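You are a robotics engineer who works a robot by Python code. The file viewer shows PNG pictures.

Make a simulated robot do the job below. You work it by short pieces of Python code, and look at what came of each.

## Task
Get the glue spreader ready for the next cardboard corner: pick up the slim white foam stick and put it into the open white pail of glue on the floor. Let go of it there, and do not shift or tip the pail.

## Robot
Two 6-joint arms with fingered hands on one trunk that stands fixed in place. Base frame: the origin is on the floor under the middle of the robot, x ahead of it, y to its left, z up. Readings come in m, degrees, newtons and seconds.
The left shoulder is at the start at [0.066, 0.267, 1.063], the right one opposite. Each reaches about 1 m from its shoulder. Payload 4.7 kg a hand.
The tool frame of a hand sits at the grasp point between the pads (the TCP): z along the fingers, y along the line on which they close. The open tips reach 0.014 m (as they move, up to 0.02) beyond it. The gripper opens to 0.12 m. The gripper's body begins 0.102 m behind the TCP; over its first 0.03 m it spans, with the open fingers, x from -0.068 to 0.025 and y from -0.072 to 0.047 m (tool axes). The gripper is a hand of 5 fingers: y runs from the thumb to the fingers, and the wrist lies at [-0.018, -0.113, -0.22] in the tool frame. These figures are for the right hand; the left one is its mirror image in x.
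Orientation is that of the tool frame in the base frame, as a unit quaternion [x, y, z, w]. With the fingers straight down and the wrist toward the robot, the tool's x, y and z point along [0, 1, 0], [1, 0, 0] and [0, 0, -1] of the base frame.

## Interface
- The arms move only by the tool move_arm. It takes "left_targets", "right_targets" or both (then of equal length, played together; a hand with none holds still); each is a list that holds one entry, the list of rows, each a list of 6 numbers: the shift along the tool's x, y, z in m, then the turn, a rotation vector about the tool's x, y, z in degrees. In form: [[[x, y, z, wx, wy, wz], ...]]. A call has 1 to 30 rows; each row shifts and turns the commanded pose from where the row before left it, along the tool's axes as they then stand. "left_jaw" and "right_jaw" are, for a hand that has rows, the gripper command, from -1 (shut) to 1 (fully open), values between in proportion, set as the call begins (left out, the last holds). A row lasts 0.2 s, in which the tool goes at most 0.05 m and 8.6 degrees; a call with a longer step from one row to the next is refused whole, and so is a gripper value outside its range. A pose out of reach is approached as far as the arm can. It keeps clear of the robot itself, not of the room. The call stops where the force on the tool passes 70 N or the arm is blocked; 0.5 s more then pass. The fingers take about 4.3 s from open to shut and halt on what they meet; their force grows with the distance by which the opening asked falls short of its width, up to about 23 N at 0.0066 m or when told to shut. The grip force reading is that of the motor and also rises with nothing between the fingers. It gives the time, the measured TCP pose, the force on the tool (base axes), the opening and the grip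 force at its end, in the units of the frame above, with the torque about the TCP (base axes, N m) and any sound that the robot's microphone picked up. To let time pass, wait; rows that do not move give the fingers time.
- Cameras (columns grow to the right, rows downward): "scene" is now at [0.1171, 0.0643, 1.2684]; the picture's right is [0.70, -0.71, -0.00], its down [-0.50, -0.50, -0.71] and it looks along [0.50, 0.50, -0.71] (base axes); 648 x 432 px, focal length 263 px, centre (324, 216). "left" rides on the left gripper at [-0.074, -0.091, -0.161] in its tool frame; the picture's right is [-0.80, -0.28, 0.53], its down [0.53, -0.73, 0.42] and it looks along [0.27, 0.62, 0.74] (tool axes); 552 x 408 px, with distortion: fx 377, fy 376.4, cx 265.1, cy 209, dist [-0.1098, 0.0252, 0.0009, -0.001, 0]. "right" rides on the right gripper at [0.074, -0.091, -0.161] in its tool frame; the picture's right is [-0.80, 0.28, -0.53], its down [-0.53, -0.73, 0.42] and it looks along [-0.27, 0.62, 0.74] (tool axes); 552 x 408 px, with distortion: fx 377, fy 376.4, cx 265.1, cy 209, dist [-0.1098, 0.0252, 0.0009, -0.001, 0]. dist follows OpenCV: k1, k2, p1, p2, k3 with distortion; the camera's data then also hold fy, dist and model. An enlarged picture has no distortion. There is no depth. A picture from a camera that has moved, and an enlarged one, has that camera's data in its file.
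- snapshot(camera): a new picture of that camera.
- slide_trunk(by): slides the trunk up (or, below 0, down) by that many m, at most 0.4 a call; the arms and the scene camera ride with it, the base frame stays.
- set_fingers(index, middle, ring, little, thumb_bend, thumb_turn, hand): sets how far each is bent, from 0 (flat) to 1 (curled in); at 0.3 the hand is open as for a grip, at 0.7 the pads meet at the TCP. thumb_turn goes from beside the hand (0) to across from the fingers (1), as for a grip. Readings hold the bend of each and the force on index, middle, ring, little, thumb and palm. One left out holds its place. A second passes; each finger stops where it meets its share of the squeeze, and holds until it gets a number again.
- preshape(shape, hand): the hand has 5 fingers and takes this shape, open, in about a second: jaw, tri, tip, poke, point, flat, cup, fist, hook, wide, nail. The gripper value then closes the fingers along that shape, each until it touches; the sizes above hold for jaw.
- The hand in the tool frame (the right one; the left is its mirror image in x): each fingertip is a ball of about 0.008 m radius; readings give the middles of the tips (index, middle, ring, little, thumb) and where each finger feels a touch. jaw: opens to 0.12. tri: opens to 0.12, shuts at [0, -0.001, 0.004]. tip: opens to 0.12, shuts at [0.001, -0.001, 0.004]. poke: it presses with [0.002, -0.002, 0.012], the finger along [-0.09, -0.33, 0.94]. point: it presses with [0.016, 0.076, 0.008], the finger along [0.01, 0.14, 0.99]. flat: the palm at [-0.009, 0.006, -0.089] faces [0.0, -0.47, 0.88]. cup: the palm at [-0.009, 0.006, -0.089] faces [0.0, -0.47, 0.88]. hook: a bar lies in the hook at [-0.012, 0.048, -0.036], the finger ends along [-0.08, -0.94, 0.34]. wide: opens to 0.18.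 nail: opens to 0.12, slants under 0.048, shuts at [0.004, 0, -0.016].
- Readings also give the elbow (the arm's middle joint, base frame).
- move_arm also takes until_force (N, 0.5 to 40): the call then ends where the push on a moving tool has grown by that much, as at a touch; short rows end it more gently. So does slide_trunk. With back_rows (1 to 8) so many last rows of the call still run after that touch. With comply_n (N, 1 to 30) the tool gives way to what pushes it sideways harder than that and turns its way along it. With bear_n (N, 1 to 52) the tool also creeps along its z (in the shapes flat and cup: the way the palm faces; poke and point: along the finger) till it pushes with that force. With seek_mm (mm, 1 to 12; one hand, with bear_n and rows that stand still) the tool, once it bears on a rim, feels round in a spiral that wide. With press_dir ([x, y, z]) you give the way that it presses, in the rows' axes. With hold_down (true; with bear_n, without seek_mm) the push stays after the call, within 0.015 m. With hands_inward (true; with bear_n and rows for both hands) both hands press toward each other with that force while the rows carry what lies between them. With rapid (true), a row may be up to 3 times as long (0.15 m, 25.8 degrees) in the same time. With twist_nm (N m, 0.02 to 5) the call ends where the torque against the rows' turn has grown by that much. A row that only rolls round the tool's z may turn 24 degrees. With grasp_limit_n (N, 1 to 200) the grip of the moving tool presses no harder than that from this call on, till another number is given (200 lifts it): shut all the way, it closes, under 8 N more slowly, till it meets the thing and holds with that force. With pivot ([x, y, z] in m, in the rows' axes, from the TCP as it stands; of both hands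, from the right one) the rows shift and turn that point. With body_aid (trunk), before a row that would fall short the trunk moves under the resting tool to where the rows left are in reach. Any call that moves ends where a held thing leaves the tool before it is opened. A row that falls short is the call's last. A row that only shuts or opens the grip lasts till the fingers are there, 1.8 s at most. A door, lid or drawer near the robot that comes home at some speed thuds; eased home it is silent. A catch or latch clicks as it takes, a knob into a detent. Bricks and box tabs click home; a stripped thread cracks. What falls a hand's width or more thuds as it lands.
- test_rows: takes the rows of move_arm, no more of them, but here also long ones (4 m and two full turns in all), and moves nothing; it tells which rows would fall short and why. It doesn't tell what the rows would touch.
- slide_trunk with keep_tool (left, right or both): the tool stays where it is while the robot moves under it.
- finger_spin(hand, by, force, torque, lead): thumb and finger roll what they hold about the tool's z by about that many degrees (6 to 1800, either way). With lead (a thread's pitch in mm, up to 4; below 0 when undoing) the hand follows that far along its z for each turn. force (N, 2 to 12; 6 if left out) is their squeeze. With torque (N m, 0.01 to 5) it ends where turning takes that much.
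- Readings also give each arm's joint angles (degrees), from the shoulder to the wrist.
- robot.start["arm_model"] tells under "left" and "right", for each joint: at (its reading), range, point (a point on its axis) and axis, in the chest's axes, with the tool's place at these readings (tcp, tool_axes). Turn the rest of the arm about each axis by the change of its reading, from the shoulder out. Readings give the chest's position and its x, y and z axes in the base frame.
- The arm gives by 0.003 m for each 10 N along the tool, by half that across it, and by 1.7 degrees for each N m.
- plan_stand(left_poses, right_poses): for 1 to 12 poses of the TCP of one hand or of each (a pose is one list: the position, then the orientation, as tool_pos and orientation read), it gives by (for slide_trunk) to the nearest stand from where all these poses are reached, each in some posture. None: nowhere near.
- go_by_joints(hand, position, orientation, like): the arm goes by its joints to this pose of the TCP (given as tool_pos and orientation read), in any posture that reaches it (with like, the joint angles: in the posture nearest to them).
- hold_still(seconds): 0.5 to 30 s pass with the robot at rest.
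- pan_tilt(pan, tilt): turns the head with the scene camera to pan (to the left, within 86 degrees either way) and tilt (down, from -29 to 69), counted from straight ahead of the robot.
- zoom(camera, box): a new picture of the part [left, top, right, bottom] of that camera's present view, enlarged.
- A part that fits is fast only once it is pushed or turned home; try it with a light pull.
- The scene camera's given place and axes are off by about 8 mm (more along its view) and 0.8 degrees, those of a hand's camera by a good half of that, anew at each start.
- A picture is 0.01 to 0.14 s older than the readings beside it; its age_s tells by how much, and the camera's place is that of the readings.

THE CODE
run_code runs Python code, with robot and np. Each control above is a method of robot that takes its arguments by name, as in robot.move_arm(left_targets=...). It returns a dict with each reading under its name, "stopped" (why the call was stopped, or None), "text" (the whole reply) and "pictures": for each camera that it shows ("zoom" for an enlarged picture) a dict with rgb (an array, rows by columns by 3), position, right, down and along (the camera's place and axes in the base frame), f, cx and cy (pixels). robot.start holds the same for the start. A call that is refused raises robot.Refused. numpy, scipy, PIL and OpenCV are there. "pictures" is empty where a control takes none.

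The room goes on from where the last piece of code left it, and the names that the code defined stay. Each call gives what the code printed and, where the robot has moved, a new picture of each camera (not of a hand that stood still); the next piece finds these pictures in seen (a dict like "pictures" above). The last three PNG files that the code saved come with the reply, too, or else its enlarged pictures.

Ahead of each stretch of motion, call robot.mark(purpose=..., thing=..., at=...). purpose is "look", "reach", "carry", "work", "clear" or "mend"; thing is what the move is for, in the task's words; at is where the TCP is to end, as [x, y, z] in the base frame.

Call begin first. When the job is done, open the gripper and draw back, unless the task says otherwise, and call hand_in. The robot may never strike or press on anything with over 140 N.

Request:
begin()

```text
The code runs in /workdir/runs/start0.
t: 0.0
left_tool_pos: [0.4536, 0.3778, 0.3547]
left_orientation: [0.707, 0.707, -0.001, 0.0]
left_force: [-0.1, 0.1, -0.4]
left_moment: [-0.01, 0.01, -0.01]
left_opening: 0.1196
left_grasp_force: 0.1
left_shape: jaw
left_bend: [0.3, 0.3, 0.3, 0.3, 0.3, 0.97]
left_finger forces: [0.0, 0.0, 0.1, 0.0, 0.1, 0.0]
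left_fingertips: [[-0.0079, 0.0679, 0.004], [0.0134, 0.0682, 0.0051], [0.0332, 0.0695, 0.0002], [0.05, 0.0664, -0.0222], [-0.0007, -0.0692, 0.0024]]
left_joint angles: [-10.5, 14.5, 0.0, 92.6, 16.7, -45.5, -3.4]
left_elbow: [0.0217, 0.373, 0.6511]
right_tool_pos: [0.7082, -0.0207, 0.3413]
right_orientation: [0.706, 0.708, 0.0, -0.001]
right_force: [-0.2, 0.3, 0.1]
right_moment: [-0.02, 0.03, 0.0]
right_opening: 0.1197
right_grasp_force: 0.1
right_shape: jaw
right_bend: [0.3, 0.3, 0.3, 0.3, 0.3, 0.97]
right_finger forces: [0.0, 0.0, 0.0, 0.0, 0.1, 0.1]
right_fingertips: [[0.0067, 0.0678, 0.004], [-0.0131, 0.0686, 0.0047], [-0.0326, 0.0693, 0.0], [-0.0504, 0.0672, -0.0217], [-0.0003, -0.0692, 0.0029]]
right_joint angles: [39.0, -12.3, 0.0, 23.9, -34.2, -28.9, 41.7]
right_elbow: [0.342, -0.1434, 0.7487]
trunk travel left (down, up): [-0.539, 0.401]
chest position: [0.0034, 0.0012, 1.0624]
chest axes: [[1.0, 0.0004, -0.0031], [-0.0004, 1.0, -0.0014], [0.0031, 0.0014, 1.0]]
head pan, tilt: [44.7, 44.8]
at 0 s; pictures: scene, right, left
```

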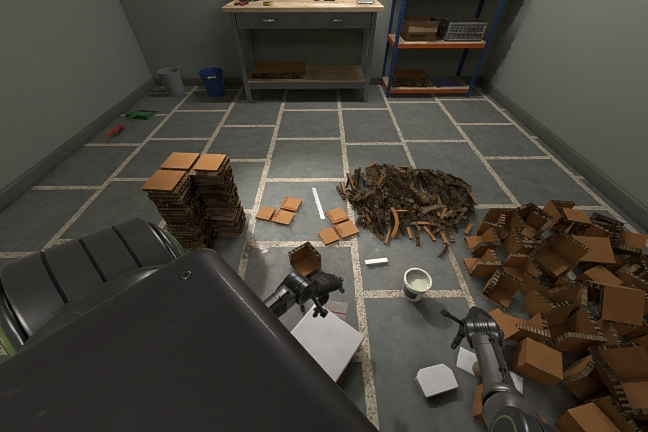

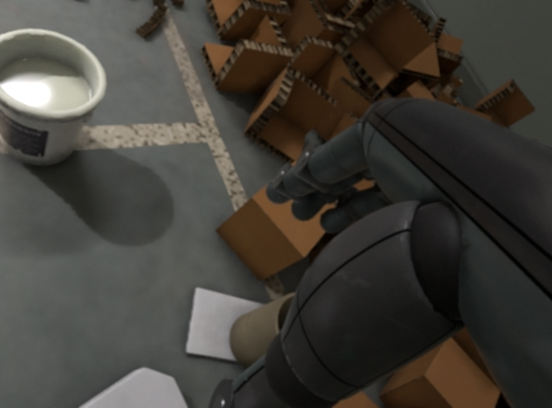

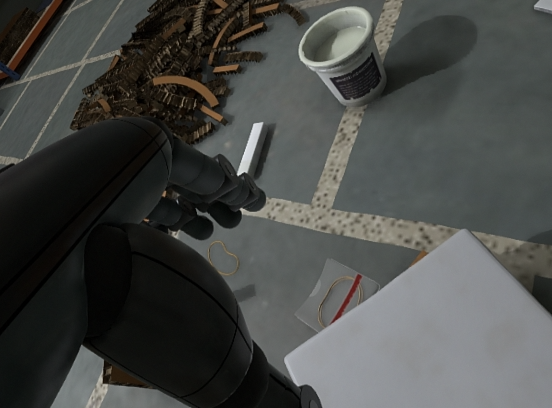

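```python
import cv2
from PIL import Image
print(robot.start.keys())
for k,v in robot.start['pictures'].items():
    print(k,{a:b for a,b in v.items() if a!='rgb'})
z1=robot.zoom(camera='scene',box=[350,235,450,310])
z2=robot.zoom(camera='scene',box=[270,170,380,250])
z3=robot.zoom(camera='scene',box=[260,220,500,400])
for i,z in enumerate([z1,z2,z3]):
    p=z['pictures']['zoom']; print({a:b for a,b in p.items() if a!='rgb'},p['rgb'].shape)
    Image.fromarray(p['rgb']).save(f'z{i}.png')
print(robot.start['arm_model'])
```

```text
dict_keys(['stopped', 'text', 't', 'left_tool_pos', 'left_orientation', 'left_force', 'left_moment', 'left_opening', 'left_grasp_force', 'left_shape', 'left_bend', 'left_finger forces', 'left_fingertips', 'left_joint angles', 'left_elbow', 'right_tool_pos', 'right_orientation', 'right_force', 'right_moment', 'right_opening', 'right_grasp_force', 'right_shape', 'right_bend', 'right_finger forces', 'right_fingertips', 'right_joint angles', 'right_elbow', 'trunk travel left (down, up)', 'chest position', 'chest axes', 'head pan, tilt', 'pictures', 'arm_model'])
scene {'position': array([0.1171, 0.0643, 1.2684]), 'right': array([ 0.7033, -0.7109, -0.0012]), 'down': array([-0.5028, -0.4964, -0.7077]), 'along': array([ 0.5025,  0.4983, -0.7065]), 'f': 263.3, 'cx': 324.0, 'cy': 216.0, 'age_s': 0.03}
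right {'position': array([0.6175, 0.052 , 0.5034]), 'right': array([ 0.2817, -0.8021,  0.5265]), 'down': array([-0.7329, -0.534 , -0.4215]), 'along': array([ 0.6194, -0.2672, -0.7382]), 'f': 377.0, 'cx': 265.1, 'cy': 209.0, 'fy': 376.4, 'dist': array([-0.1098,  0.0252,  0.0009, -0.001 ,  0.    ]), 'model': 'radial', 'age_s': 0.04}
left {'position': array([0.3635, 0.3038, 0.5162]), 'right': array([-0.2796, -0.8042, -0.5245]), 'down': array([-0.7333,  0.5315, -0.4241]), 'along': array([ 0.6198,  0.2661, -0.7383]), 'f': 377.0, 'cx': 265.1, 'cy': 209.0, 'fy': 376.4, 'dist': array([-0.1098,  0.0252,  0.0009, -0.001 ,  0.    ]), 'model': 'radial', 'age_s': 0.031}
{'position': array([0.1171, 0.0643, 1.2684]), 'right': array([ 0.7033, -0.7109, -0.0012]), 'down': array([-0.5028, -0.4964, -0.7077]), 'along': array([ 0.5025,  0.4983, -0.7065]), 'f': 1516.8, 'cx': -113.8, 'cy': -109.4, 'age_s': 0.03} (432, 648, 3)
{'position': array([0.1171, 0.0643, 1.2684]), 'right': array([ 0.7033, -0.7109, -0.0012]), 'down': array([-0.5028, -0.4964, -0.7077]), 'along': array([ 0.5025,  0.4983, -0.7065]), 'f': 1422.0, 'cx': 318.6, 'cy': 248.4, 'age_s': 0.03} (432, 648, 3)
{'position': array([0.1171, 0.0643, 1.2684]), 'right': array([ 0.7033, -0.7109, -0.0012]), 'down': array([-0.5028, -0.4964, -0.7077]), 'along': array([ 0.5025,  0.4983, -0.7065]), 'f': 632.0, 'cx': 189.6, 'cy': -9.6, 'age_s': 0.03} (432, 648, 3)
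{'left': {'at': [-10.48, 14.45, 0.0, 92.63, 16.66, -45.46, -3.39], 'range': [[-66.0, 170.0], [-23.0, 147.0], [0.0, 0.0], [2.0, 144.0], [-164.0, 164.0], [-115.0, 115.0], [-172.0, 172.0]], 'point': [[0.0668, 0.1898, 0.0008], [0.0627, 0.2652, 0.0012], [0.0398, 0.2968, -0.1208], [0.0182, 0.372, -0.411], [0.1173, 0.3845, -0.4553], [0.3371, 0.3939, -0.4834], [0.3704, 0.394, -0.5272]], 'axis': [[0.0009, -0.9549, -0.2968], [0.9839, 0.054, -0.1706], [0.0, 0.0, 0.0], [0.0095, -0.9678, -0.2516], [-0.991, -0.0426, 0.1267], [0.0473, -0.9983, 0.034], [-0.6059, -0.0016, 0.7955]], 'slides': [False, False, False, False, False, False, False], 'tcp': [0.4516, 0.3765, -0.7032], 'tool_axes': [[-0.0003, 1.0, 0.0018], [1.0, 0.0002, 0.0052], [0.0052, 0.0018, -1.0]]}, 'right': {'at': [39.02, -12.32, 0.0, 23.91, -34.22, -28.95, 41.65], 'range': [[-66.0, 170.0], [-23.0, 147.0], [0.0, 0.0], [2.0, 144.0], [-164.0, 164.0], [-115.0, 115.0], [-172.0, 172.0]], 'point': [[0.0668, -0.1927, 0.0003], [0.0808, -0.2668, 0.005], [0.1513, -0.232, -0.0962], [0.3409, -0.1448, -0.3126], [0.4104, -0.113, -0.3906], [0.5916, -0.0412, -0.4963], [0.6249, -0.0411, -0.5401]], 'axis': [[-0.0009, -0.9557, 0.2942], [-0.7751, -0.1852, -0.604], [0.0, 0.0, 0.0], [0.3104, -0.9444, -0.1087], [0.8172, 0.3235, -0.4769], [0.5297, -0.7477, 0.4005], [0.6053, 0.0024, -0.796]], 'slides': [False, False, False, False, False, False, False], 'tcp': [0.706, -0.0228, -0.7161], 'tool_axes': [[-0.0009, 1.0, 0.0023], [1.0, 0.0009, 0.0044], [0.0044, 0.0023, -1.0]]}}
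at 0 s; pictures: z0.png, z1.png, z2.png
```

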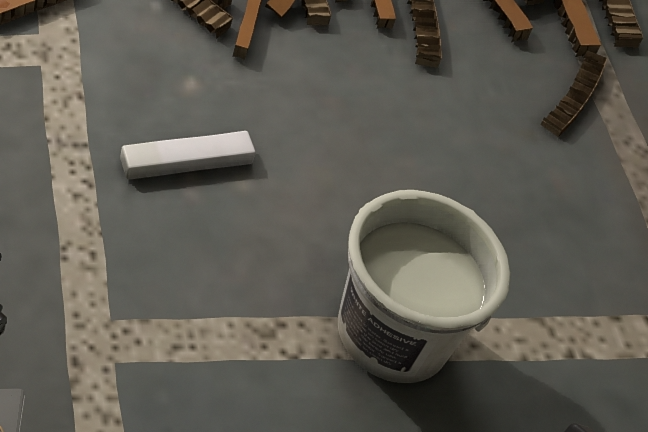

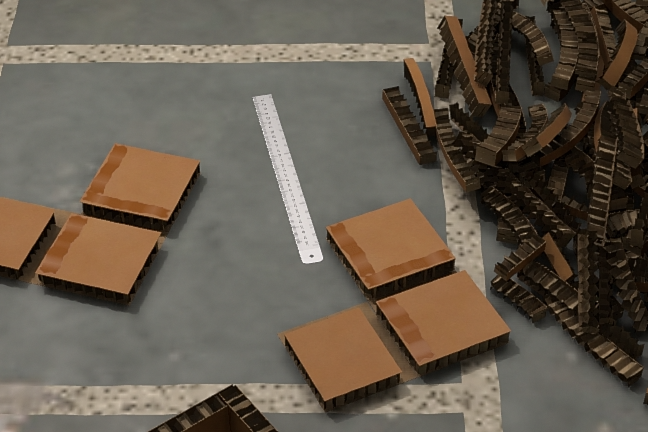

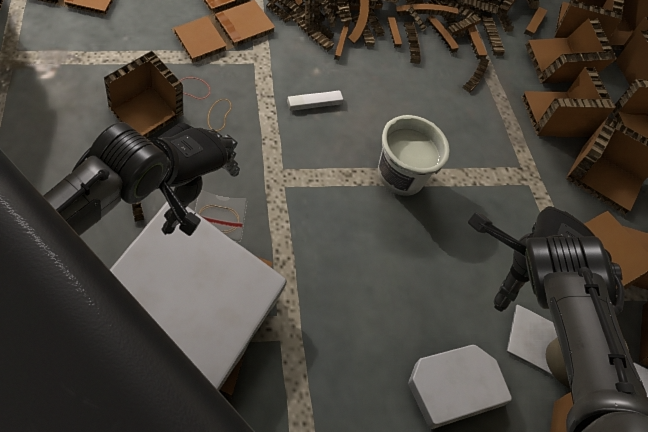

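```python
def Z(cam,box,name):
    p=robot.zoom(camera=cam,box=box)['pictures']['zoom']
    Image.fromarray(p['rgb']).save(name+'.png')
    print(name,p['rgb'].shape,{a:b for a,b in p.items() if a!='rgb'})
    return p
def ray(p,u,v):
    if 'dist' in p:
        K=np.array([[p['f'],0,p['cx']],[0,p['fy'],p['cy']],[0,0,1.]])
        x,y=cv2.undistortPoints(np.array([[[u,v]]],float),K,np.array(p['dist'],float))[0,0]
    else:
        x=(u-p['cx'])/p['f'];y=(v-p['cy'])/p['f']
    d=np.array(p['along'])+x*np.array(p['right'])+y*np.array(p['down'])
    return np.array(p['position']),d/np.linalg.norm(d)
def onz(p,u,v,z):
    o,d=ray(p,u,v); return o+d*(z-o[2])/d[2]
def proj(p,P):
    P=np.atleast_2d(P)-np.array(p['position'])
    c=np.stack([P@p['right'],P@p['down'],P@p['along']],1)
    if 'dist' in p:
        K=np.array([[p['f'],0,p['cx']],[0,p['fy'],p['cy']],[0,0,1.]])
        return cv2.projectPoints(c,np.zeros(3),np.zeros(3),K,np.array(p['dist'],float))[0][:,0]
    return np.stack([p['cx']+p['f']*c[:,0]/c[:,2],p['cy']+p['f']*c[:,1]/c[:,2]],1)
def tri(rs):
    A=np.zeros((3,3));b=np.zeros(3)
    for o,d in rs:
        M=np.eye(3)-np.outer(d,d);A+=M;b+=M@o
    P=np.linalg.solve(A,b)
    return P,[np.linalg.norm(np.cross(P-o,d)) for o,d in rs]
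sS=Z('scene',[355,247,400,277],'sS')
lS=Z('left',[205,110,305,190],'lS')
lP=Z('left',[270,0,420,115],'lP')
```

```text
sS (432, 648, 3) {'position': array([0.1171, 0.0643, 1.2684]), 'right': array([ 0.7033, -0.7109, -0.0012]), 'down': array([-0.5028, -0.4964, -0.7077]), 'along': array([ 0.5025,  0.4983, -0.7065]), 'f': 3792.0, 'cx': -446.4, 'cy': -446.4, 'age_s': 0.03}
lS (411, 552, 3) {'position': array([0.3635, 0.3038, 0.5162]), 'right': array([-0.2796, -0.8042, -0.5245]), 'down': array([-0.7333,  0.5315, -0.4241]), 'along': array([ 0.6198,  0.2661, -0.7383]), 'f': 1907.9, 'cx': 327.3, 'cy': 507.0, 'age_s': 0.031}
lP (411, 552, 3) {'position': array([0.3635, 0.3038, 0.5162]), 'right': array([-0.2796, -0.8042, -0.5245]), 'down': array([-0.7333,  0.5315, -0.4241]), 'along': array([ 0.6198,  0.2661, -0.7383]), 'f': 1225.0, 'cx': 1.7, 'cy': 718.9, 'age_s': 0.031}
at 0 s; pictures: sS.png, lS.png, lP.png
```

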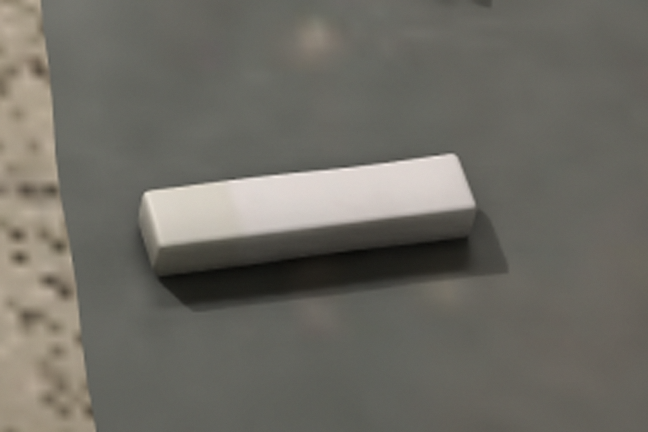

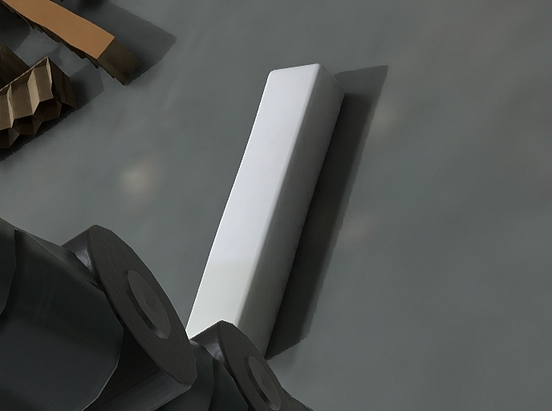

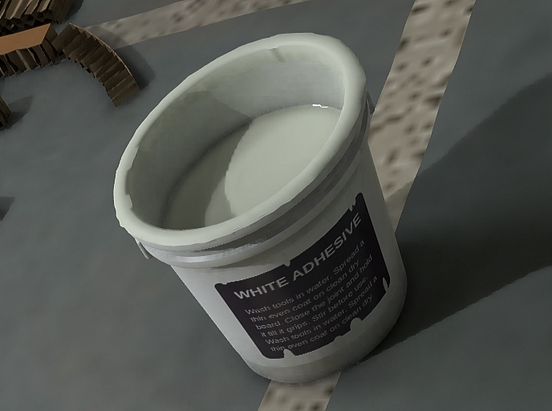

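```python
sP=Z('scene',[385,262,451,306],'sP')
rP=Z('right',[0,20,200,170],'rP')
```

```text
sP (432, 648, 3) {'position': array([0.1171, 0.0643, 1.2684]), 'right': array([ 0.7033, -0.7109, -0.0012]), 'down': array([-0.5028, -0.4964, -0.7077]), 'along': array([ 0.5025,  0.4983, -0.7065]), 'f': 2585.5, 'cx': -598.9, 'cy': -451.6, 'age_s': 0.03}
rP (411, 552, 3) {'position': array([0.6175, 0.052 , 0.5034]), 'right': array([ 0.2817, -0.8021,  0.5265]), 'down': array([-0.7329, -0.534 , -0.4215]), 'along': array([ 0.6194, -0.2672, -0.7382]), 'f': 933.3, 'cx': 711.5, 'cy': 507.9, 'age_s': 0.04}
at 0 s; pictures: sP.png, rP.png
```

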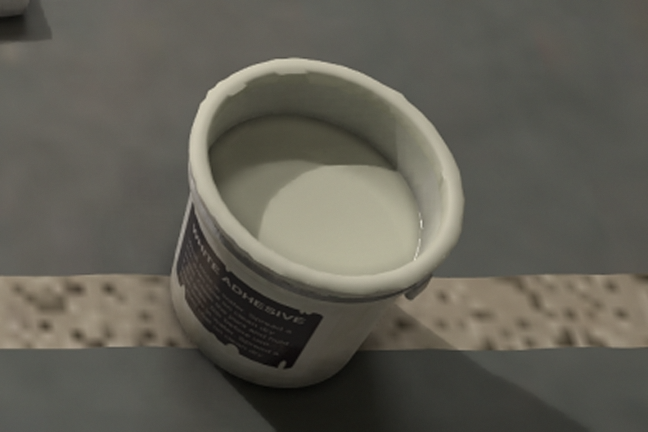

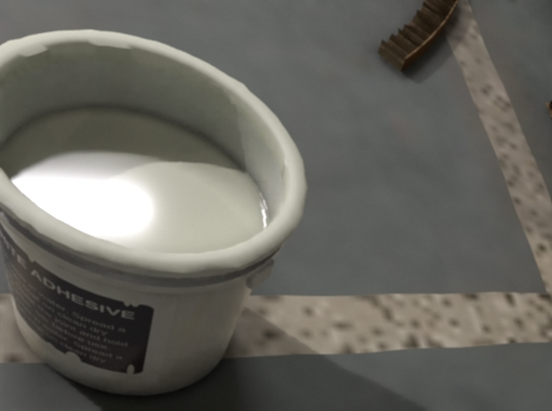

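```python
np.set_printoptions(precision=4,suppress=True)
from scipy.optimize import least_squares
print('tri',tri([ray(sS,456,153),ray(lS,271,70)]),tri([ray(sS,476,206),ray(lS,320,63)]),tri([ray(sS,470,236),ray(lS,344,93)]))
print('floor',onz(sS,470,236,0),onz(sS,159,277,0),onz(lS,344,93,0),onz(lS,266,357,0))
for h in (0.018,0.022,0.026):
    print(h,[onz(sS,u,v,h) for u,v in [(143,192),(456,153),(476,206),(161,246)]])
    print('   ',[onz(lS,u,v,h) for u,v in [(271,70),(320,63),(238,322),(188,330)]])
rimS=[(189,165),(193,125),(211,91),(250,66),(295,58),(340,66),(400,93),(440,135),(462,185),(461,230),(435,268),(400,288),(350,294),(300,283),(250,258),(207,215)]
rimL=[(114,195),(122,155),(150,112),(190,75),(240,46),(290,33),(335,39),(360,62),(367,95),(355,135),(325,178),(280,213),(230,237),(180,250),(140,243),(119,220)]
rimR=[(0,44),(40,33),(90,29),(150,39),(210,64),(260,100),(293,145),(306,190),(298,225),(270,255),(220,272),(160,272),(100,260),(50,238),(0,203)]
def fit(sets):
    def res(q):
        r=[]
        for p,pts in sets:
            for u,v in pts:
                P=onz(p,u,v,q[2]);r.append(np.hypot(P[0]-q[0],P[1]-q[1])-q[3])
        return r
    s=least_squares(res,[0.87,0.2,0.13,0.06]);return s.x,np.std(s.fun)
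print(fit([(sP,rimS),(lP,rimL),(rP,rimR)]))
print(fit([(lP,rimL),(rP,rimR)]))
print(fit([(sP,rimS),(lP,rimL)]))
print(fit([(sP,rimS),(rP,rimR)]))
```

```text
tri (array([ 1.0401,  0.4515, -0.0136]), [np.float64(0.005160572120426736), np.float64(0.005160572120426685)]) (array([ 1.023 ,  0.4299, -0.0127]), [np.float64(0.005314268717849446), np.float64(0.005314268717849498)]) (array([ 1.0265,  0.4308, -0.0374]), [np.float64(0.00467834005888934), np.float64(0.004678340058889293)])
floor [1.0021 0.4249 0.    ] [0.899  0.5015 0.    ] [0.9793 0.4178 0.    ] [0.8784 0.4915 0.    ]
0.018 [array([0.9153, 0.5249, 0.018 ]), array([1.0189, 0.4472, 0.018 ]), array([1.0031, 0.4265, 0.018 ]), array([0.8999, 0.5038, 0.018 ])]
    [array([0.9973, 0.4376, 0.018 ]), array([0.982 , 0.4175, 0.018 ]), array([0.8849, 0.4906, 0.018 ]), array([0.8976, 0.5116, 0.018 ])]
0.022 [array([0.9127, 0.5235, 0.022 ]), array([1.016 , 0.4459, 0.022 ]), array([1.0002, 0.4253, 0.022 ]), array([0.8974, 0.5024, 0.022 ])]
    [array([0.9922, 0.4366, 0.022 ]), array([0.977 , 0.4166, 0.022 ]), array([0.8807, 0.4891, 0.022 ]), array([0.8933, 0.5099, 0.022 ])]
0.026 [array([0.9102, 0.522 , 0.026 ]), array([1.0131, 0.4447, 0.026 ]), array([0.9974, 0.4241, 0.026 ]), array([0.8949, 0.501 , 0.026 ])]
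    [array([0.9871, 0.4355, 0.026 ]), array([0.972 , 0.4157, 0.026 ]), array([0.8766, 0.4876, 0.026 ]), array([0.889 , 0.5082, 0.026 ])]
(array([0.9329, 0.2256, 0.1233, 0.0683]), np.float64(0.006077787819340067))
(array([0.9164, 0.2245, 0.1337, 0.0669]), np.float64(0.003575573530268423))
(array([0.9469, 0.2225, 0.1121, 0.0698]), np.float64(0.0050871839930025755))
(array([0.9352, 0.2287, 0.1238, 0.0678]), np.float64(0.005161220989979472))
at 0 s; pictures: none, as the robot has not moved
```

```python
from scipy.spatial.transform import Rotation as Rot, Slerp
AM=robot.start['arm_model']
def fk(q,hand='left',chest=np.array([0.0034,0.0012,1.0624]),cax=np.array(robot.start['chest axes']),full=False):
    m=AM[hand];R=np.eye(3);t=np.zeros(3);pts=[]
    for i in range(7):
        a=np.array(m['axis'][i]);p=np.array(m['point'][i])
        pts.append(R@p+t)
        if np.linalg.norm(a)<0.5: continue
        Ri=Rot.from_rotvec(a/np.linalg.norm(a)*np.radians(q[i]-m['at'][i])).as_matrix()
        t=R@(p-Ri@p)+t;R=R@Ri
    P=R@np.array(m['tcp'])+t;T=R@np.array(m['tool_axes']).T
    C=cax.T
    if full: return chest+C@P,C@T,[chest+C@x for x in pts]
    return chest+C@P,C@T
print(fk(robot.start['left_joint angles']))
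for e in (2,10,20,30,40):
    P,T,pts=fk([50,10,0,e,0,0,0],full=True);print(e,np.linalg.norm(pts[5]-pts[1]),pts[1],pts[5],P, np.linalg.norm(P-pts[5]))
def ori(head,pitch=0,roll=0):
    # head: heading of tool y; pitch: about tool x (fingers lean toward +y); roll: about tool y (fingers lean toward +x)
    h=np.radians(head);y=np.array([np.cos(h),np.sin(h),0]);z=np.array([0,0,-1.]);x=np.cross(y,z)
    return np.stack([x,y,z],1)@Rot.from_rotvec([-np.radians(pitch),0,0]).as_matrix()@Rot.from_rotvec([0,np.radians(roll),0]).as_matrix()
def pose(P,R): return list(map(float,P))+list(map(float,Rot.from_matrix(R).as_quat()))
for P in ([0.94,0.465,0.015],[0.9,0.495,0.015],[0.97,0.44,0.015]):
  for pit in (0,15,30):
    for rol in (0,-20,-40):
        r=robot.plan_stand(left_poses=[pose(P,ori(53.4,pit,rol))]);print(P,pit,rol,r['text'][:200].replace('\n',' | '))
```

```text
(array([0.4521, 0.3774, 0.3569]), array([[-0.0007,  1.    ,  0.0005],
       [ 1.    ,  0.0006,  0.0006],
       [ 0.0006,  0.0005, -1.    ]]))
2 0.7540747840341695 [0.0872 0.2642 1.0703] [0.6675 0.3138 0.5913] [0.8309 0.3211 0.4043] 0.24844622670651872
10 0.7558830277935228 [0.0872 0.2642 1.0703] [0.6967 0.3035 0.625 ] [0.884  0.3031 0.4617] 0.24844616823579174
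20 0.7530568155845965 [0.0872 0.2642 1.0703] [0.7259 0.2901 0.6722] [0.9378 0.2797 0.5429] 0.24844609413215296
30 0.7446021887278476 [0.0872 0.2642 1.0703] [0.7462 0.2766 0.7239] [0.9763 0.256  0.6325] 0.24844602631869317
40 0.73058705495278 [0.0872 0.2642 1.0703] [0.757  0.2634 0.7784] [0.9982 0.2327 0.7275] 0.24844597216906977
[0.94, 0.465, 0.015] 0 0 by: None
[0.94, 0.465, 0.015] 0 -20 by: None
[0.94, 0.465, 0.015] 0 -40 by: None
[0.94, 0.465, 0.015] 15 0 by: None
[0.94, 0.465, 0.015] 15 -20 by: None
[0.94, 0.465, 0.015] 15 -40 by: None
[0.94, 0.465, 0.015] 30 0 by: None
[0.94, 0.465, 0.015] 30 -20 by: None
[0.94, 0.465, 0.015] 30 -40 by: None
[0.9, 0.495, 0.015] 0 0 by: None
[0.9, 0.495, 0.015] 0 -20 by: None
[0.9, 0.495, 0.015] 0 -40 by: None
[0.9, 0.495, 0.015] 15 0 by: None
[0.9, 0.495, 0.015] 15 -20 by: None
[0.9, 0.495, 0.015] 15 -40 by: None
[0.9, 0.495, 0.015] 30 0 by: None
[0.9, 0.495, 0.015] 30 -20 by: None
[0.9, 0.495, 0.015] 30 -40 by: None
[0.97, 0.44, 0.015] 0 0 by: None
[0.97, 0.44, 0.015] 0 -20 by: None
[0.97, 0.44, 0.015] 0 -40 by: None
[0.97, 0.44, 0.015] 15 0 by: None
[0.97, 0.44, 0.015] 15 -20 by: None
[0.97, 0.44, 0.015] 15 -40 by: None
[0.97, 0.44, 0.015] 30 0 by: None
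[0.97, 0.44, 0.015] 30 -20 by: None
[0.97, 0.44, 0.015] 30 -40 by: None
at 0 s; pictures: scene
```

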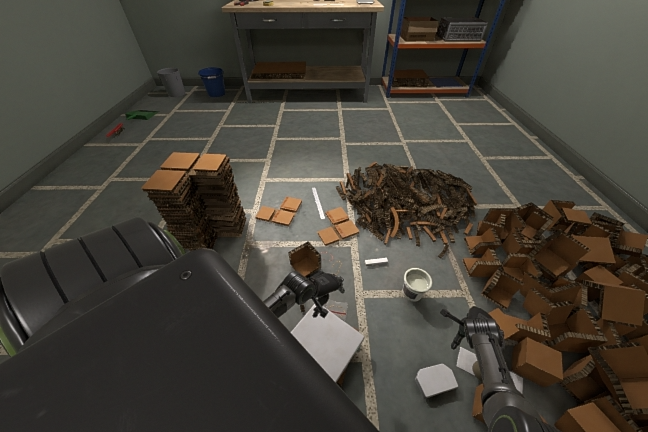

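```python
import time
t0=time.time()
for x in (0.5,0.6,0.7,0.75,0.8,0.85,0.9,0.94):
    out=[]
    for pit in (0,15,30,45):
        r=robot.plan_stand(left_poses=[pose([x,0.465,0.015],ori(13,pit,0))]);out.append(r.get('by'))
    print(x,out)
print(r, time.time()-t0)
```

```text
0.5 [-0.4, -0.4, -0.4, -0.5]
0.6 [-0.5, -0.5, -0.5, -0.5]
0.7 [-0.5, -0.5, -0.5, -0.5]
0.75 [-0.5, -0.5, -0.5, -0.5]
0.8 [None, -0.5, -0.5, -0.5]
0.85 [None, None, None, None]
0.9 [None, None, None, None]
0.94 [None, None, None, None]
{'stopped': None, 'text': 'by: None', 'by': None, 'pictures': {}} 2.7489445209503174
at 0 s; pictures: scene
```

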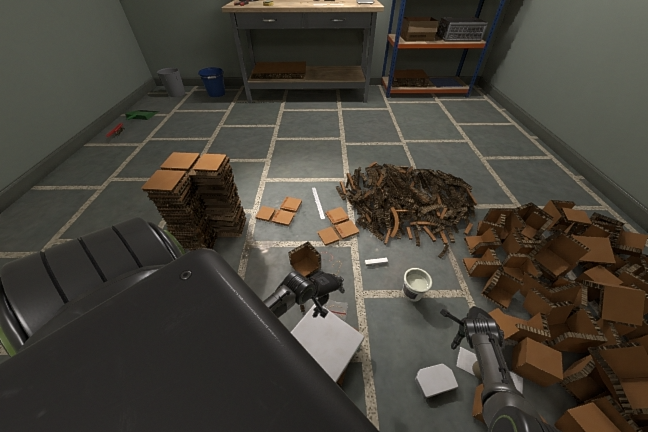

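```python
S0=robot.start['pictures']
robot.mark(purpose='look',thing='floor around the foam stick and the pail',at=[0.4536,0.3778,0.3547])
r=robot.pan_tilt(pan=12,tilt=50);print(r['text'])
```

```text
t: 1.4
left_tool_pos: [0.4532, 0.3774, 0.3545]
left_orientation: [0.707, 0.707, -0.001, 0.0]
left_force: [0.1, 0.6, -0.2]
left_moment: [0.03, 0.0, 0.02]
left_opening: 0.1196
left_grasp_force: 0.0
left_shape: jaw
left_bend: [0.3, 0.3, 0.3, 0.3, 0.3, 0.97]
left_finger forces: [0.0, 0.0, 0.0, 0.0, 0.0, 0.1]
left_fingertips: [[-0.0079, 0.0679, 0.004], [0.0134, 0.0682, 0.0051], [0.0332, 0.0695, 0.0002], [0.05, 0.0664, -0.0222], [-0.0007, -0.0692, 0.0024]]
left_joint angles: [-10.5, 14.4, 0.0, 92.6, 16.7, -45.5, -3.4]
left_elbow: [0.0217, 0.373, 0.6511]
right_tool_pos: [0.7073, -0.0228, 0.3412]
right_orientation: [0.706, 0.708, -0.001, -0.001]
right_force: [0.7, 0.0, -0.5]
right_moment: [-0.02, 0.02, 0.02]
right_opening: 0.1197
right_grasp_force: 0.0
right_shape: jaw
right_bend: [0.3, 0.3, 0.3, 0.3, 0.3, 0.97]
right_finger forces: [0.0, 0.0, 0.0, 0.0, 0.0, 0.0]
right_fingertips: [[0.0067, 0.0678, 0.004], [-0.0131, 0.0686, 0.0047], [-0.0326, 0.0693, 0.0], [-0.0504, 0.0672, -0.0217], [-0.0003, -0.0692, 0.0029]]
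right_joint angles: [39.1, -12.3, 0.0, 23.7, -34.3, -28.9, 41.7]
right_elbow: [0.3415, -0.1419, 0.7497]
trunk travel left (down, up): [-0.539, 0.401]
chest position: [0.0035, 0.0012, 1.0624]
chest axes: [[1.0, 0.0, -0.0031], [0.0, 1.0, -0.0014], [0.0031, 0.0014, 1.0]]
head pan, tilt: [12.1, 50.0]
at 1 s; pictures: scene
```

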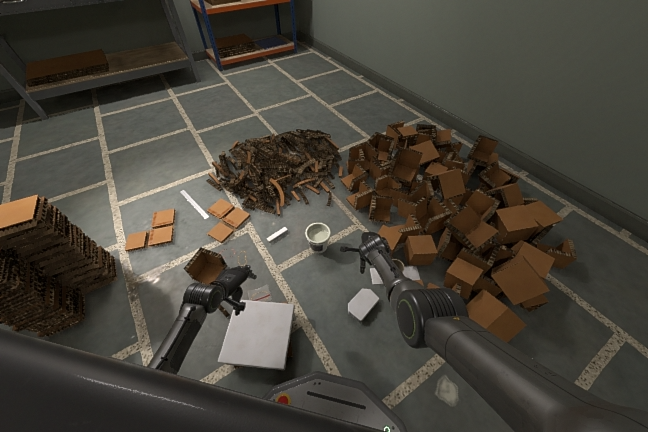

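```python
S1=seen['scene']
a1=Z('scene',[170,235,350,385],'a1')
a2=Z('scene',[255,205,345,275],'a2')
a3=Z('scene',[330,200,560,380],'a3')
```

```text
a1 (432, 648, 3) {'position': array([0.1358, 0.0192, 1.2605]), 'right': array([ 0.2091, -0.9779,  0.0007]), 'down': array([-0.7513, -0.1611, -0.64  ]), 'along': array([ 0.6259,  0.1333, -0.7684]), 'f': 758.4, 'cx': 508.3, 'cy': -54.7, 'age_s': 0.038}
a2 (432, 648, 3) {'position': array([0.1358, 0.0192, 1.2605]), 'right': array([ 0.2091, -0.9779,  0.0007]), 'down': array([-0.7513, -0.1611, -0.64  ]), 'along': array([ 0.6259,  0.1333, -0.7684]), 'f': 1625.2, 'cx': 472.1, 'cy': 67.9, 'age_s': 0.038}
a3 (432, 648, 3) {'position': array([0.1358, 0.0192, 1.2605]), 'right': array([ 0.2091, -0.9779,  0.0007]), 'down': array([-0.7513, -0.1611, -0.64  ]), 'along': array([ 0.6259,  0.1333, -0.7684]), 'f': 632.0, 'cx': 33.6, 'cy': 38.4, 'age_s': 0.038}
at 1 s; pictures: a1.png, a2.png, a3.png
```

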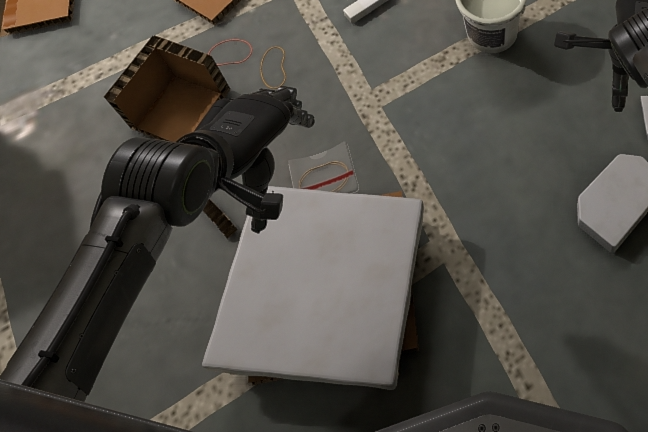

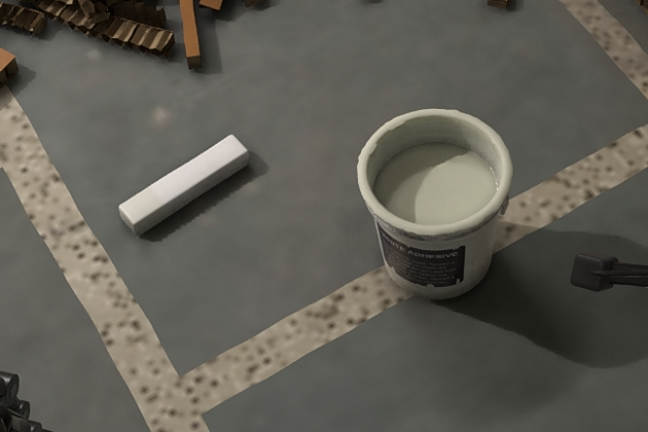

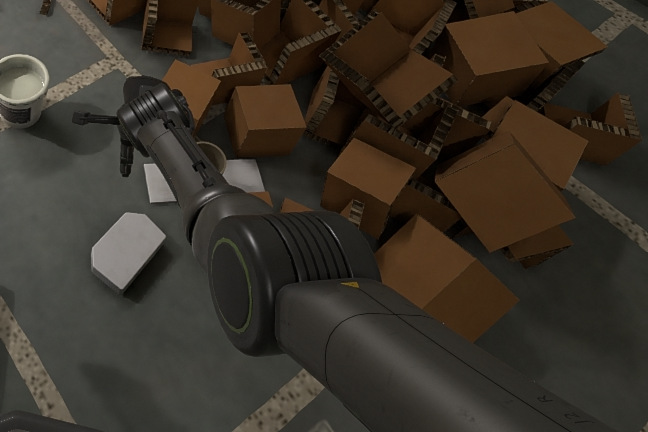

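```python
Z3=z3['pictures']['zoom']
print('seat corner',tri([ray(a1,423,199),ray(S0['left'],466,229),ray(Z3,286,281)]))
for h in (0.13,):
    print([onz(a1,u,v,h) for u,v in [(423,199),(395,385),(202,364),(255,186)]])
print('corner',[onz(a1,u,v,0.1) for u,v in [(153,36),(210,55),(232,92),(105,96),(135,135)]])
print('grout junction',onz(a2,179,377,0),onz(a2,202,414,0),onz(S0['left'],311,205,0),onz(S0['left'],332,209,0),onz(z1['pictures']['zoom'],110,320,0),onz(z1['pictures']['zoom'],115,363,0))
print('stick',[onz(a2,u,v,0.02) for u,v in [(118,207),(232,134),(249,152),(134,226)]])
CH=np.array([0.0034,0.0012,1.0624])
def ik(P,R,dz,q0,hand='left',wr=0.3):
    m=AM[hand];idx=[0,1,3,4,5,6];lo=np.array([m['range'][i][0] for i in idx]);hi=np.array([m['range'][i][1] for i in idx])
    def f(x):
        q=np.zeros(7);q[idx]=x
        p,T=fk(q,hand,CH+[0,0,dz])
        return np.r_[p-P,wr*Rot.from_matrix(T@R.T).as_rotvec()]
    s=least_squares(f,np.clip(np.array(q0,float)[idx],lo+1e-3,hi-1e-3),bounds=(lo,hi),x_scale=30)
    q=np.zeros(7);q[idx]=s.x
    return q,np.linalg.norm(s.fun[:3]),np.degrees(np.linalg.norm(s.fun[3:])/wr)
G=np.array([0.888,0.501,0.011]);C=np.array([0.988,0.427,0.011]);ax=(C-G)/np.linalg.norm(C-G)
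for s in (0.02,0.04,0.06):
  for head,pit,rol in [(53,20,-40),(53,20,-25),(40,25,-25),(40,25,-10),(30,30,-10),(20,30,0)]:
    q,e,er=ik(G+ax*s,ori(head,pit,rol),-0.539,[50,20,0,30,0,-10,0])
    print(s,head,pit,rol,q.round(0),round(e,4),round(er,1))
for hand,P in (('left',[0.4536,0.3778,0.3547]),('right',[0.7082,-0.0207,0.3413])):
    q=robot.start[hand+'_joint angles']
    for dz in (-0.1,-0.2,-0.3,-0.4,-0.539):
        q,e,er=ik(np.array(P),ori(0),dz,q,hand);print(hand,dz,q.round(0),round(e,4),fk(q,hand,CH+[0,0,dz],full=True)[2][3])
```

```text
seat corner (array([0.5455, 0.2452, 0.0929]), [np.float64(0.007185941171308622), np.float64(0.009804191848437688), np.float64(0.003966683572603326)])
[array([0.5397, 0.2371, 0.13  ]), array([0.2936, 0.2037, 0.13  ]), array([0.2634, 0.4618, 0.13  ]), array([0.5053, 0.4948, 0.13  ])]
corner [array([0.7373, 0.8047, 0.1   ]), array([0.7219, 0.6857, 0.1   ]), array([0.6617, 0.6153, 0.1   ]), array([0.6091, 0.824 , 0.1   ]), array([0.5544, 0.7368, 0.1   ])]
grout junction [0.7663 0.4143 0.    ] [0.7364 0.3835 0.    ] [0.7475 0.4088 0.    ] [0.7173 0.38   0.    ] [0.7659 0.4179 0.    ] [0.7355 0.3878 0.    ]
stick [array([0.9133, 0.5203, 0.02  ]), array([1.0171, 0.4427, 0.02  ]), array([0.9998, 0.4203, 0.02  ]), array([0.8963, 0.4986, 0.02  ])]
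0.02 53 20 -40 [ 42.  22.   0.  25. 126.   8. -60.] 0.0 0.0
0.02 53 20 -25 [ 45.  20.   0.  27. -36. -24.  91.] 0.0 0.0
0.02 40 25 -25 [ 43.  22.   0.  27. -26.  -9.  76.] 0.0 0.0
0.02 40 25 -10 [ 47.  19.   0.  25. -40. -24.  79.] 0.0 0.0
0.02 30 30 -10 [ 43.  21.   0.  28. -41. -13.  75.] 0.0 0.0
0.02 20 30 0 [ 44.  21.   0.  28. -34. -13.  59.] 0.0 0.0
0.04 53 20 -40 [50. 21.  0. 10. 65.  8.  0.] 0.003 0.1
0.04 53 20 -25 [ 54.  19.   0.  10. -55. -18. 111.] 0.0025 0.1
0.04 40 25 -25 [ 51.  21.   0.  10. -97.  -5. 146.] 0.0015 0.0
0.04 40 25 -10 [ 54.  18.   0.  10. -57. -20.  97.] 0.0046 0.1
0.04 30 30 -10 [ 52.  20.   0.  10. -90.  -9. 125.] 0.0005 0.0
0.04 20 30 0 [ 52.  20.   0.  10. -86.  -8. 111.] 0.0006 0.0
0.06 53 20 -40 [ 51.  20.   0.  10.  75.   8. -10.] 0.0132 0.3
0.06 53 20 -25 [ 54.  18.   0.  10. -55. -19. 110.] 0.0138 0.3
0.06 40 25 -25 [ 52.  20.   0.  10. -87.  -6. 136.] 0.012 0.1
0.06 40 25 -10 [ 55.  18.   0.  10. -57. -20.  97.] 0.016 0.5
0.06 30 30 -10 [ 53.  19.   0.  10. -86. -10. 120.] 0.0115 0.0
0.06 20 30 0 [ 53.  19.   0.  10. -82.  -9. 106.] 0.0117 0.1
left -0.1 [-11.  19.   0. 110.  17. -61.   3.] 0.0 [0.0129 0.4021 0.5605]
left -0.2 [ -9.  25.   0. 124.  20. -76.  12.] 0.0 [0.032  0.4492 0.4773]
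left -0.3 [ -3.  36.   0. 136.  27. -90.  24.] 0.0 [0.0808 0.5154 0.4145]
left -0.4 [   7.   49.    0.  144.   41. -100.   40.] 0.0 [0.1493 0.5889 0.3918]
left -0.539 [  25.   71.    0.  144.   68. -100.   57.] 0.0086 [0.2172 0.6578 0.4217]
right -0.1 [ 29. -15.   0.  58. -24. -51.  21.] 0.0 [ 0.286  -0.1354  0.6129]
right -0.2 [ 29. -17.   0.  75. -22. -68.  14.] 0.0 [ 0.2809 -0.1206  0.5158]
right -0.3 [ 34. -18.   0.  87. -22. -82.  11.] 0.0 [ 0.3019 -0.1098  0.4333]
right -0.4 [ 41. -17.   0.  93. -21. -96.  10.] 0.0 [ 0.3423 -0.1071  0.3645]
right -0.539 [  56.  -12.    0.   97.  -16. -114.   13.] 0.0 [ 0.4158 -0.1174  0.2988]
at 1 s; pictures: none, as the robot has not moved
```

```python
last=r
def cur(r,hand='left'): return np.array(r[hand+'_tool_pos']),Rot.from_quat(r[hand+'_orientation']).as_matrix()
def rows_from(P0,R0,poses):
    out=[]
    for P,R in poses:
        out.append([*map(float,R0.T@(P-P0)),*map(float,Rot.from_matrix(R0.T@R).as_rotvec(degrees=True))]);P0,R0=P,R
    return out
def line(P0,R0,P1,R1,n,ease=True):
    sl=Slerp([0,1],Rot.from_matrix([R0,R1]));t=np.arange(1,n+1)/n
    if ease: t=0.5*t+0.5*(3*t**2-2*t**3)
    return [(P0+(np.array(P1)-P0)*s,sl(min(s,1)).as_matrix()) for s in t]
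P0,R0=cur(last)
for s in (-0.06,-0.03,0,0.02,0.04,0.06):
    P=G+ax*s+[0,0,0.539]
    t=robot.test_rows(left_targets=[rows_from(P0,R0,line(P0,R0,P,ori(35,20,-15),20))])
    print(s,ik(P,ori(35,20,-15),0,[50,20,0,30,0,-10,0]),t['text'])
print(t.keys())
print('right box',[onz(S0['right'],u,v,0.1) for u,v in [(268,186),(245,200),(300,255)]],[onz(S0['right'],u,v,0.0) for u,v in [(218,232),(262,279),(232,340)]])
```

```text
-0.06 (array([ 32.4069,  27.0508,   0.    ,  49.8352,   2.5111, -28.782 ,
        43.6396]), np.float64(7.731839514697161e-11), np.float64(4.779794394144507e-09)) every row is in reach
left fingertips at the last pose, as now bent (base frame): [[0.897, 0.567, 0.574], [0.888, 0.584, 0.568], [0.877, 0.601, 0.568], [0.857, 0.616, 0.583], [0.788, 0.499, 0.526]]
-0.03 (array([ 36.6906,  25.2519,   0.    ,  43.214 ,  -0.6187, -26.3809,
        45.1801]), np.float64(1.1263386145280868e-08), np.float64(3.8777059340199317e-07)) every row is in reach
left fingertips at the last pose, as now bent (base frame): [[0.921, 0.549, 0.574], [0.912, 0.566, 0.568], [0.901, 0.583, 0.568], [0.881, 0.598, 0.583], [0.812, 0.481, 0.526]]
0 (array([ 41.8541,  23.558 ,   0.    ,  34.3013,  -4.5643, -22.6363,
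        47.7936]), np.float64(4.825387352905917e-09), np.float64(2.0881061762567528e-07)) every row is in reach
left fingertips at the last pose, as now bent (base frame): [[0.945, 0.531, 0.574], [0.936, 0.548, 0.568], [0.925, 0.566, 0.568], [0.906, 0.58, 0.583], [0.836, 0.463, 0.526]]
0.02 (array([ 46.5367,  22.4853,   0.    ,  25.322 ,  -8.6838, -18.4232,
        51.1794]), np.float64(1.6561628936880816e-13), np.float64(1.2306771808645685e-11)) every row is in reach
left fingertips at the last pose, as now bent (base frame): [[0.961, 0.519, 0.574], [0.952, 0.536, 0.568], [0.941, 0.554, 0.568], [0.922, 0.568, 0.583], [0.852, 0.451, 0.526]]
0.04 (array([ 53.9363,  21.4488,   0.    ,   9.7813, -21.0012, -10.6262,
        62.9326]), np.float64(0.0036658384992973316), np.float64(0.10536847703112785)) left hand would fall short: row 20 (row 20: the arm is stretched; short by 0.003 m and 0.0 degrees; the last pose is in reach with the trunk moved by -0.15 m; with body_aid the robot looks for a place from which the rows are in reach)
left fingertips at the last pose, as now bent (base frame): [[0.977, 0.507, 0.574], [0.968, 0.524, 0.568], [0.957, 0.542, 0.568], [0.938, 0.556, 0.583], [0.868, 0.439, 0.526]]
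0.06 (array([ 54.6861,  20.4962,   0.    ,   9.7823, -25.2661, -11.4781,
        67.0555]), np.float64(0.014505450290011716), np.float64(0.4109733688905392)) left hand would fall short: row 19, 20 (row 19: the arm is stretched; short by 0.007 m and 1.0 degrees; the last pose is in reach with the trunk moved by -0.05 m; with body_aid the robot looks for a place from which the rows are in reach)
left fingertips at the last pose, as now bent (base frame): [[0.994, 0.496, 0.574], [0.984, 0.512, 0.568], [0.973, 0.53, 0.568], [0.954, 0.545, 0.583], [0.884, 0.428, 0.526]]
dict_keys(['stopped', 'text', 'left hand would fall short', 'left fingertips at the last pose, as now bent (base frame)', 'pictures'])
right box [array([ 0.997 , -0.0851,  0.1   ]), array([ 0.9493, -0.0609,  0.1   ]), array([ 0.9201, -0.1696,  0.1   ])] [array([ 0.9446, -0.069 ,  0.    ]), array([ 0.912 , -0.1688,  0.    ]), array([ 0.7987, -0.1552,  0.    ])]
at 1 s; pictures: scene
```

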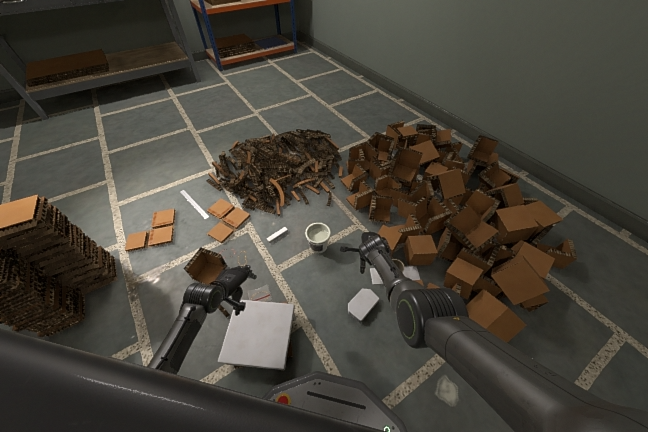

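```python
G=np.array([0.892,0.503,0.011]);C=np.array([0.992,0.428,0.011]);ax=(C-G)/np.linalg.norm(C-G)
W=np.array([0.018,-0.113,-0.22])
p,T,pts=fk(robot.start['left_joint angles'],full=True);W=T.T@(pts[5]-p);print(W)
SH=np.array([0.0872,0.2642,1.0703-0.539])
tips=np.array([[-0.0075,0.04,0.011],[0.0133,0.04,0.012],[0.033,0.069,0],[0.05,0.066,-0.022],[0,-0.001,0.0]])
for head,pit,rol in [(53,18,0),(53,18,-12),(45,18,-12),(40,18,-12),(40,22,-12),(35,18,-10),(35,22,-10),(30,20,-5)]:
    R=ori(head,pit,rol);gc=np.array([0.002,0.02,0.006]);best=None
    for s in np.arange(-0.03,0.1,0.001):
        P=G+ax*s-R@gc
        if np.linalg.norm(P+R@W-SH)<0.753: best=s
    print(head,pit,rol,round(best,3),'tip z',(P+tips@R.T)[:,2],'x axis head',np.degrees(np.arctan2(R[1,0],R[0,0]))-90)
for head,pit,rol in [(20,20,40),(0,20,45),(0,30,45),(-10,15,45),(-20,10,45),(-20,20,50),(-30,10,50)]:
    R=ori(head,pit,rol);d=R@np.array([-np.cos(0.2),0,np.sin(0.2)])
    P=np.array([0.922,0.226,0.125])-d*0.04
    q,e,er=ik(P,R,-0.539,[50,20,0,30,0,-10,40]);print(head,pit,rol,d,P,q.round(0),round(e,4),P+R@[-0.074,-0.091,-0.161])
```

```text
[ 0.0178 -0.1134 -0.2204]
53 18 0 -0.016 tip z [0.0124 0.0115 0.0318 0.0518 0.0102] x axis head 53.0
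53 18 -12 0.022 tip z [0.0144 0.0094 0.0256 0.0418 0.0105] x axis head 49.242005730341646
45 18 -12 0.037 tip z [0.0144 0.0094 0.0256 0.0418 0.0105] x axis head 41.242005730341646
40 18 -12 0.043 tip z [0.0144 0.0094 0.0256 0.0418 0.0105] x axis head 36.24200573034163
40 22 -12 0.046 tip z [0.0158 0.0109 0.0288 0.0444 0.009 ] x axis head 35.44742356318382
35 18 -10 0.044 tip z [0.0141 0.0097 0.0266 0.0435 0.0105] x axis head 31.881149766298634
35 22 -10 0.049 tip z [0.0155 0.0112 0.0298 0.0461 0.0089] x axis head 31.220917282495932
30 20 -5 0.045 tip z [0.0139 0.0113 0.0308 0.049  0.0096] x axis head 28.28605638597105
20 20 40 [ 0.4645 -0.494  -0.735 ] [0.9034 0.2458 0.1544] [ 71.  -3.   0.  10. -62. -66.  56.] 0.0074 [0.8535 0.0571 0.1945]
0 20 45 [ 0.2851 -0.5525 -0.7832] [0.9106 0.2481 0.1563] [ 53.  -2.   0.  44. -59. -57.  27.] 0.0 [0.804  0.0819 0.183 ]
0 30 45 [ 0.4167 -0.5525 -0.7218] [0.9053 0.2481 0.1539] [ 48.  -4.   0.  48. -71. -52.  39.] 0.0 [0.7958 0.0819 0.1616]
-10 15 45 [ 0.1165 -0.5816 -0.8051] [0.9173 0.2493 0.1572] [ 51.  -0.   0.  51. -46. -52.   9.] 0.0 [0.7862 0.1036 0.1931]
-20 10 45 [-0.053  -0.5687 -0.8208] [0.9241 0.2487 0.1578] [ 50.   2.   0.  54. -31. -50.  -8.] 0.0 [0.773  0.1269 0.2026]
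-20 20 50 [ 0.1189 -0.5517 -0.8255] [0.9172 0.2481 0.158 ] [ 44.   0.   0.  59. -46. -42.   4.] 0.0 [0.7634 0.1222 0.1709]
-30 10 50 [-0.1068 -0.49   -0.8651] [0.9263 0.2456 0.1596] [ 47.   3.   0.  59. -25. -44. -21.] 0.0 [0.7562 0.1465 0.1899]
at 1 s; pictures: none, as the robot has not moved
```

```python
def show(r,hand='left'):
    print('t',r['t'],'stopped',r['stopped'])
    for k in r:
        if k.startswith(hand+'_') or k in('right_tool_pos','right_joint angles','right_elbow','right_force','trunk travel left (down, up)','chest position','chest axes') or 'sound' in k or 'hear' in k: print(' ',k,r[k])
RG=ori(40,20,-12)
PH=np.array([0.885,0.455,0.335])
robot.mark(purpose='reach',thing='slim white foam stick',at=[0.885,0.455,0.096])
last=robot.slide_trunk(by=-0.30,keep_tool='both');show(last)
if last['stopped'] is None:
    P0,R0=cur(last)
    rows=rows_from(P0,R0,line(P0,R0,PH,RG,13))
    t=robot.test_rows(left_targets=[rows]);print(t['text'])
    if 'every row' in t['text']:
        last=robot.move_arm(left_targets=[rows]);show(last)
```

```text
t 1.9 stopped None
  left_tool_pos [0.4533, 0.3774, 0.3545]
  left_orientation [0.707, 0.707, -0.001, 0.0]
  left_force [-1.3, 0.9, -0.9]
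  left_moment [-0.03, 0.05, 0.0]
  left_opening 0.1196
  left_grasp_force 0.1
  left_shape jaw
  left_bend [0.3, 0.3, 0.3, 0.3, 0.3, 0.97]
  left_finger forces [0.1, 0.1, 0.1, 0.0, 0.0, 0.0]
  left_fingertips [[-0.0079, 0.0679, 0.004], [0.0134, 0.0682, 0.0051], [0.0332, 0.0695, 0.0002], [0.05, 0.0664, -0.0222], [-0.0007, -0.0692, 0.0024]]
  left_joint angles [-10.5, 14.4, 0.0, 92.6, 16.7, -45.5, -3.4]
  left_elbow [0.0217, 0.373, 0.6511]
  right_tool_pos [0.7073, -0.0227, 0.3412]
  right_force [0.4, -0.1, -0.5]
  right_joint angles [39.1, -12.3, 0.0, 23.7, -34.3, -28.9, 41.7]
  right_elbow [0.3415, -0.1419, 0.7497]
  trunk travel left (down, up) [-0.538, 0.402]
  chest position [0.0035, 0.0012, 1.0624]
  chest axes [[1.0, 0.0, -0.0031], [0.0, 1.0, -0.0014], [0.0031, 0.0014, 1.0]]
left hand would fall short: row 9, 10, 11, 12, 13 (row 9: the arm is stretched; short by 0.015 m and 2.0 degrees; the last pose is in reach with the trunk moved by -0.3 m; with body_aid the robot looks for a place from which the rows are in reach)
left fingertips at the last pose, as now bent (base frame): [[0.94, 0.49, 0.358], [0.928, 0.506, 0.354], [0.916, 0.523, 0.355], [0.895, 0.534, 0.371], [0.837, 0.413, 0.311]]
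at 2 s; pictures: scene
```

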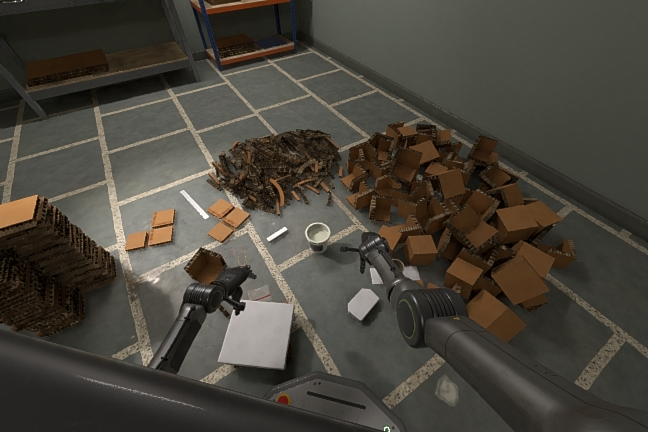

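```python
print(last['text'])
```

```text
t: 1.9
left_tool_pos: [0.4533, 0.3774, 0.3545]
left_orientation: [0.707, 0.707, -0.001, 0.0]
left_force: [-1.3, 0.9, -0.9]
left_moment: [-0.03, 0.05, 0.0]
left_opening: 0.1196
left_grasp_force: 0.1
left_shape: jaw
left_bend: [0.3, 0.3, 0.3, 0.3, 0.3, 0.97]
left_finger forces: [0.1, 0.1, 0.1, 0.0, 0.0, 0.0]
left_fingertips: [[-0.0079, 0.0679, 0.004], [0.0134, 0.0682, 0.0051], [0.0332, 0.0695, 0.0002], [0.05, 0.0664, -0.0222], [-0.0007, -0.0692, 0.0024]]
left_joint angles: [-10.5, 14.4, 0.0, 92.6, 16.7, -45.5, -3.4]
left_elbow: [0.0217, 0.373, 0.6511]
right_tool_pos: [0.7073, -0.0227, 0.3412]
right_orientation: [0.706, 0.708, -0.001, -0.001]
right_force: [0.4, -0.1, -0.5]
right_moment: [-0.03, 0.01, 0.02]
right_opening: 0.1197
right_grasp_force: 0.1
right_shape: jaw
right_bend: [0.3, 0.3, 0.3, 0.3, 0.3, 0.97]
right_finger forces: [0.0, 0.0, 0.1, 0.1, 0.0, 0.0]
right_fingertips: [[0.0067, 0.0678, 0.004], [-0.0131, 0.0686, 0.0047], [-0.0326, 0.0693, 0.0], [-0.0504, 0.0672, -0.0217], [-0.0003, -0.0692, 0.0029]]
right_joint angles: [39.1, -12.3, 0.0, 23.7, -34.3, -28.9, 41.7]
right_elbow: [0.3415, -0.1419, 0.7497]
right hand out of reach, approached as far as the arm can: row 1
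trunk travel left (down, up): [-0.538, 0.402]
chest position: [0.0035, 0.0012, 1.0624]
chest axes: [[1.0, 0.0, -0.0031], [0.0, 1.0, -0.0014], [0.0031, 0.0014, 1.0]]
head pan, tilt: [12.1, 50.0]
at 2 s; pictures: none, as the robot has not moved
```

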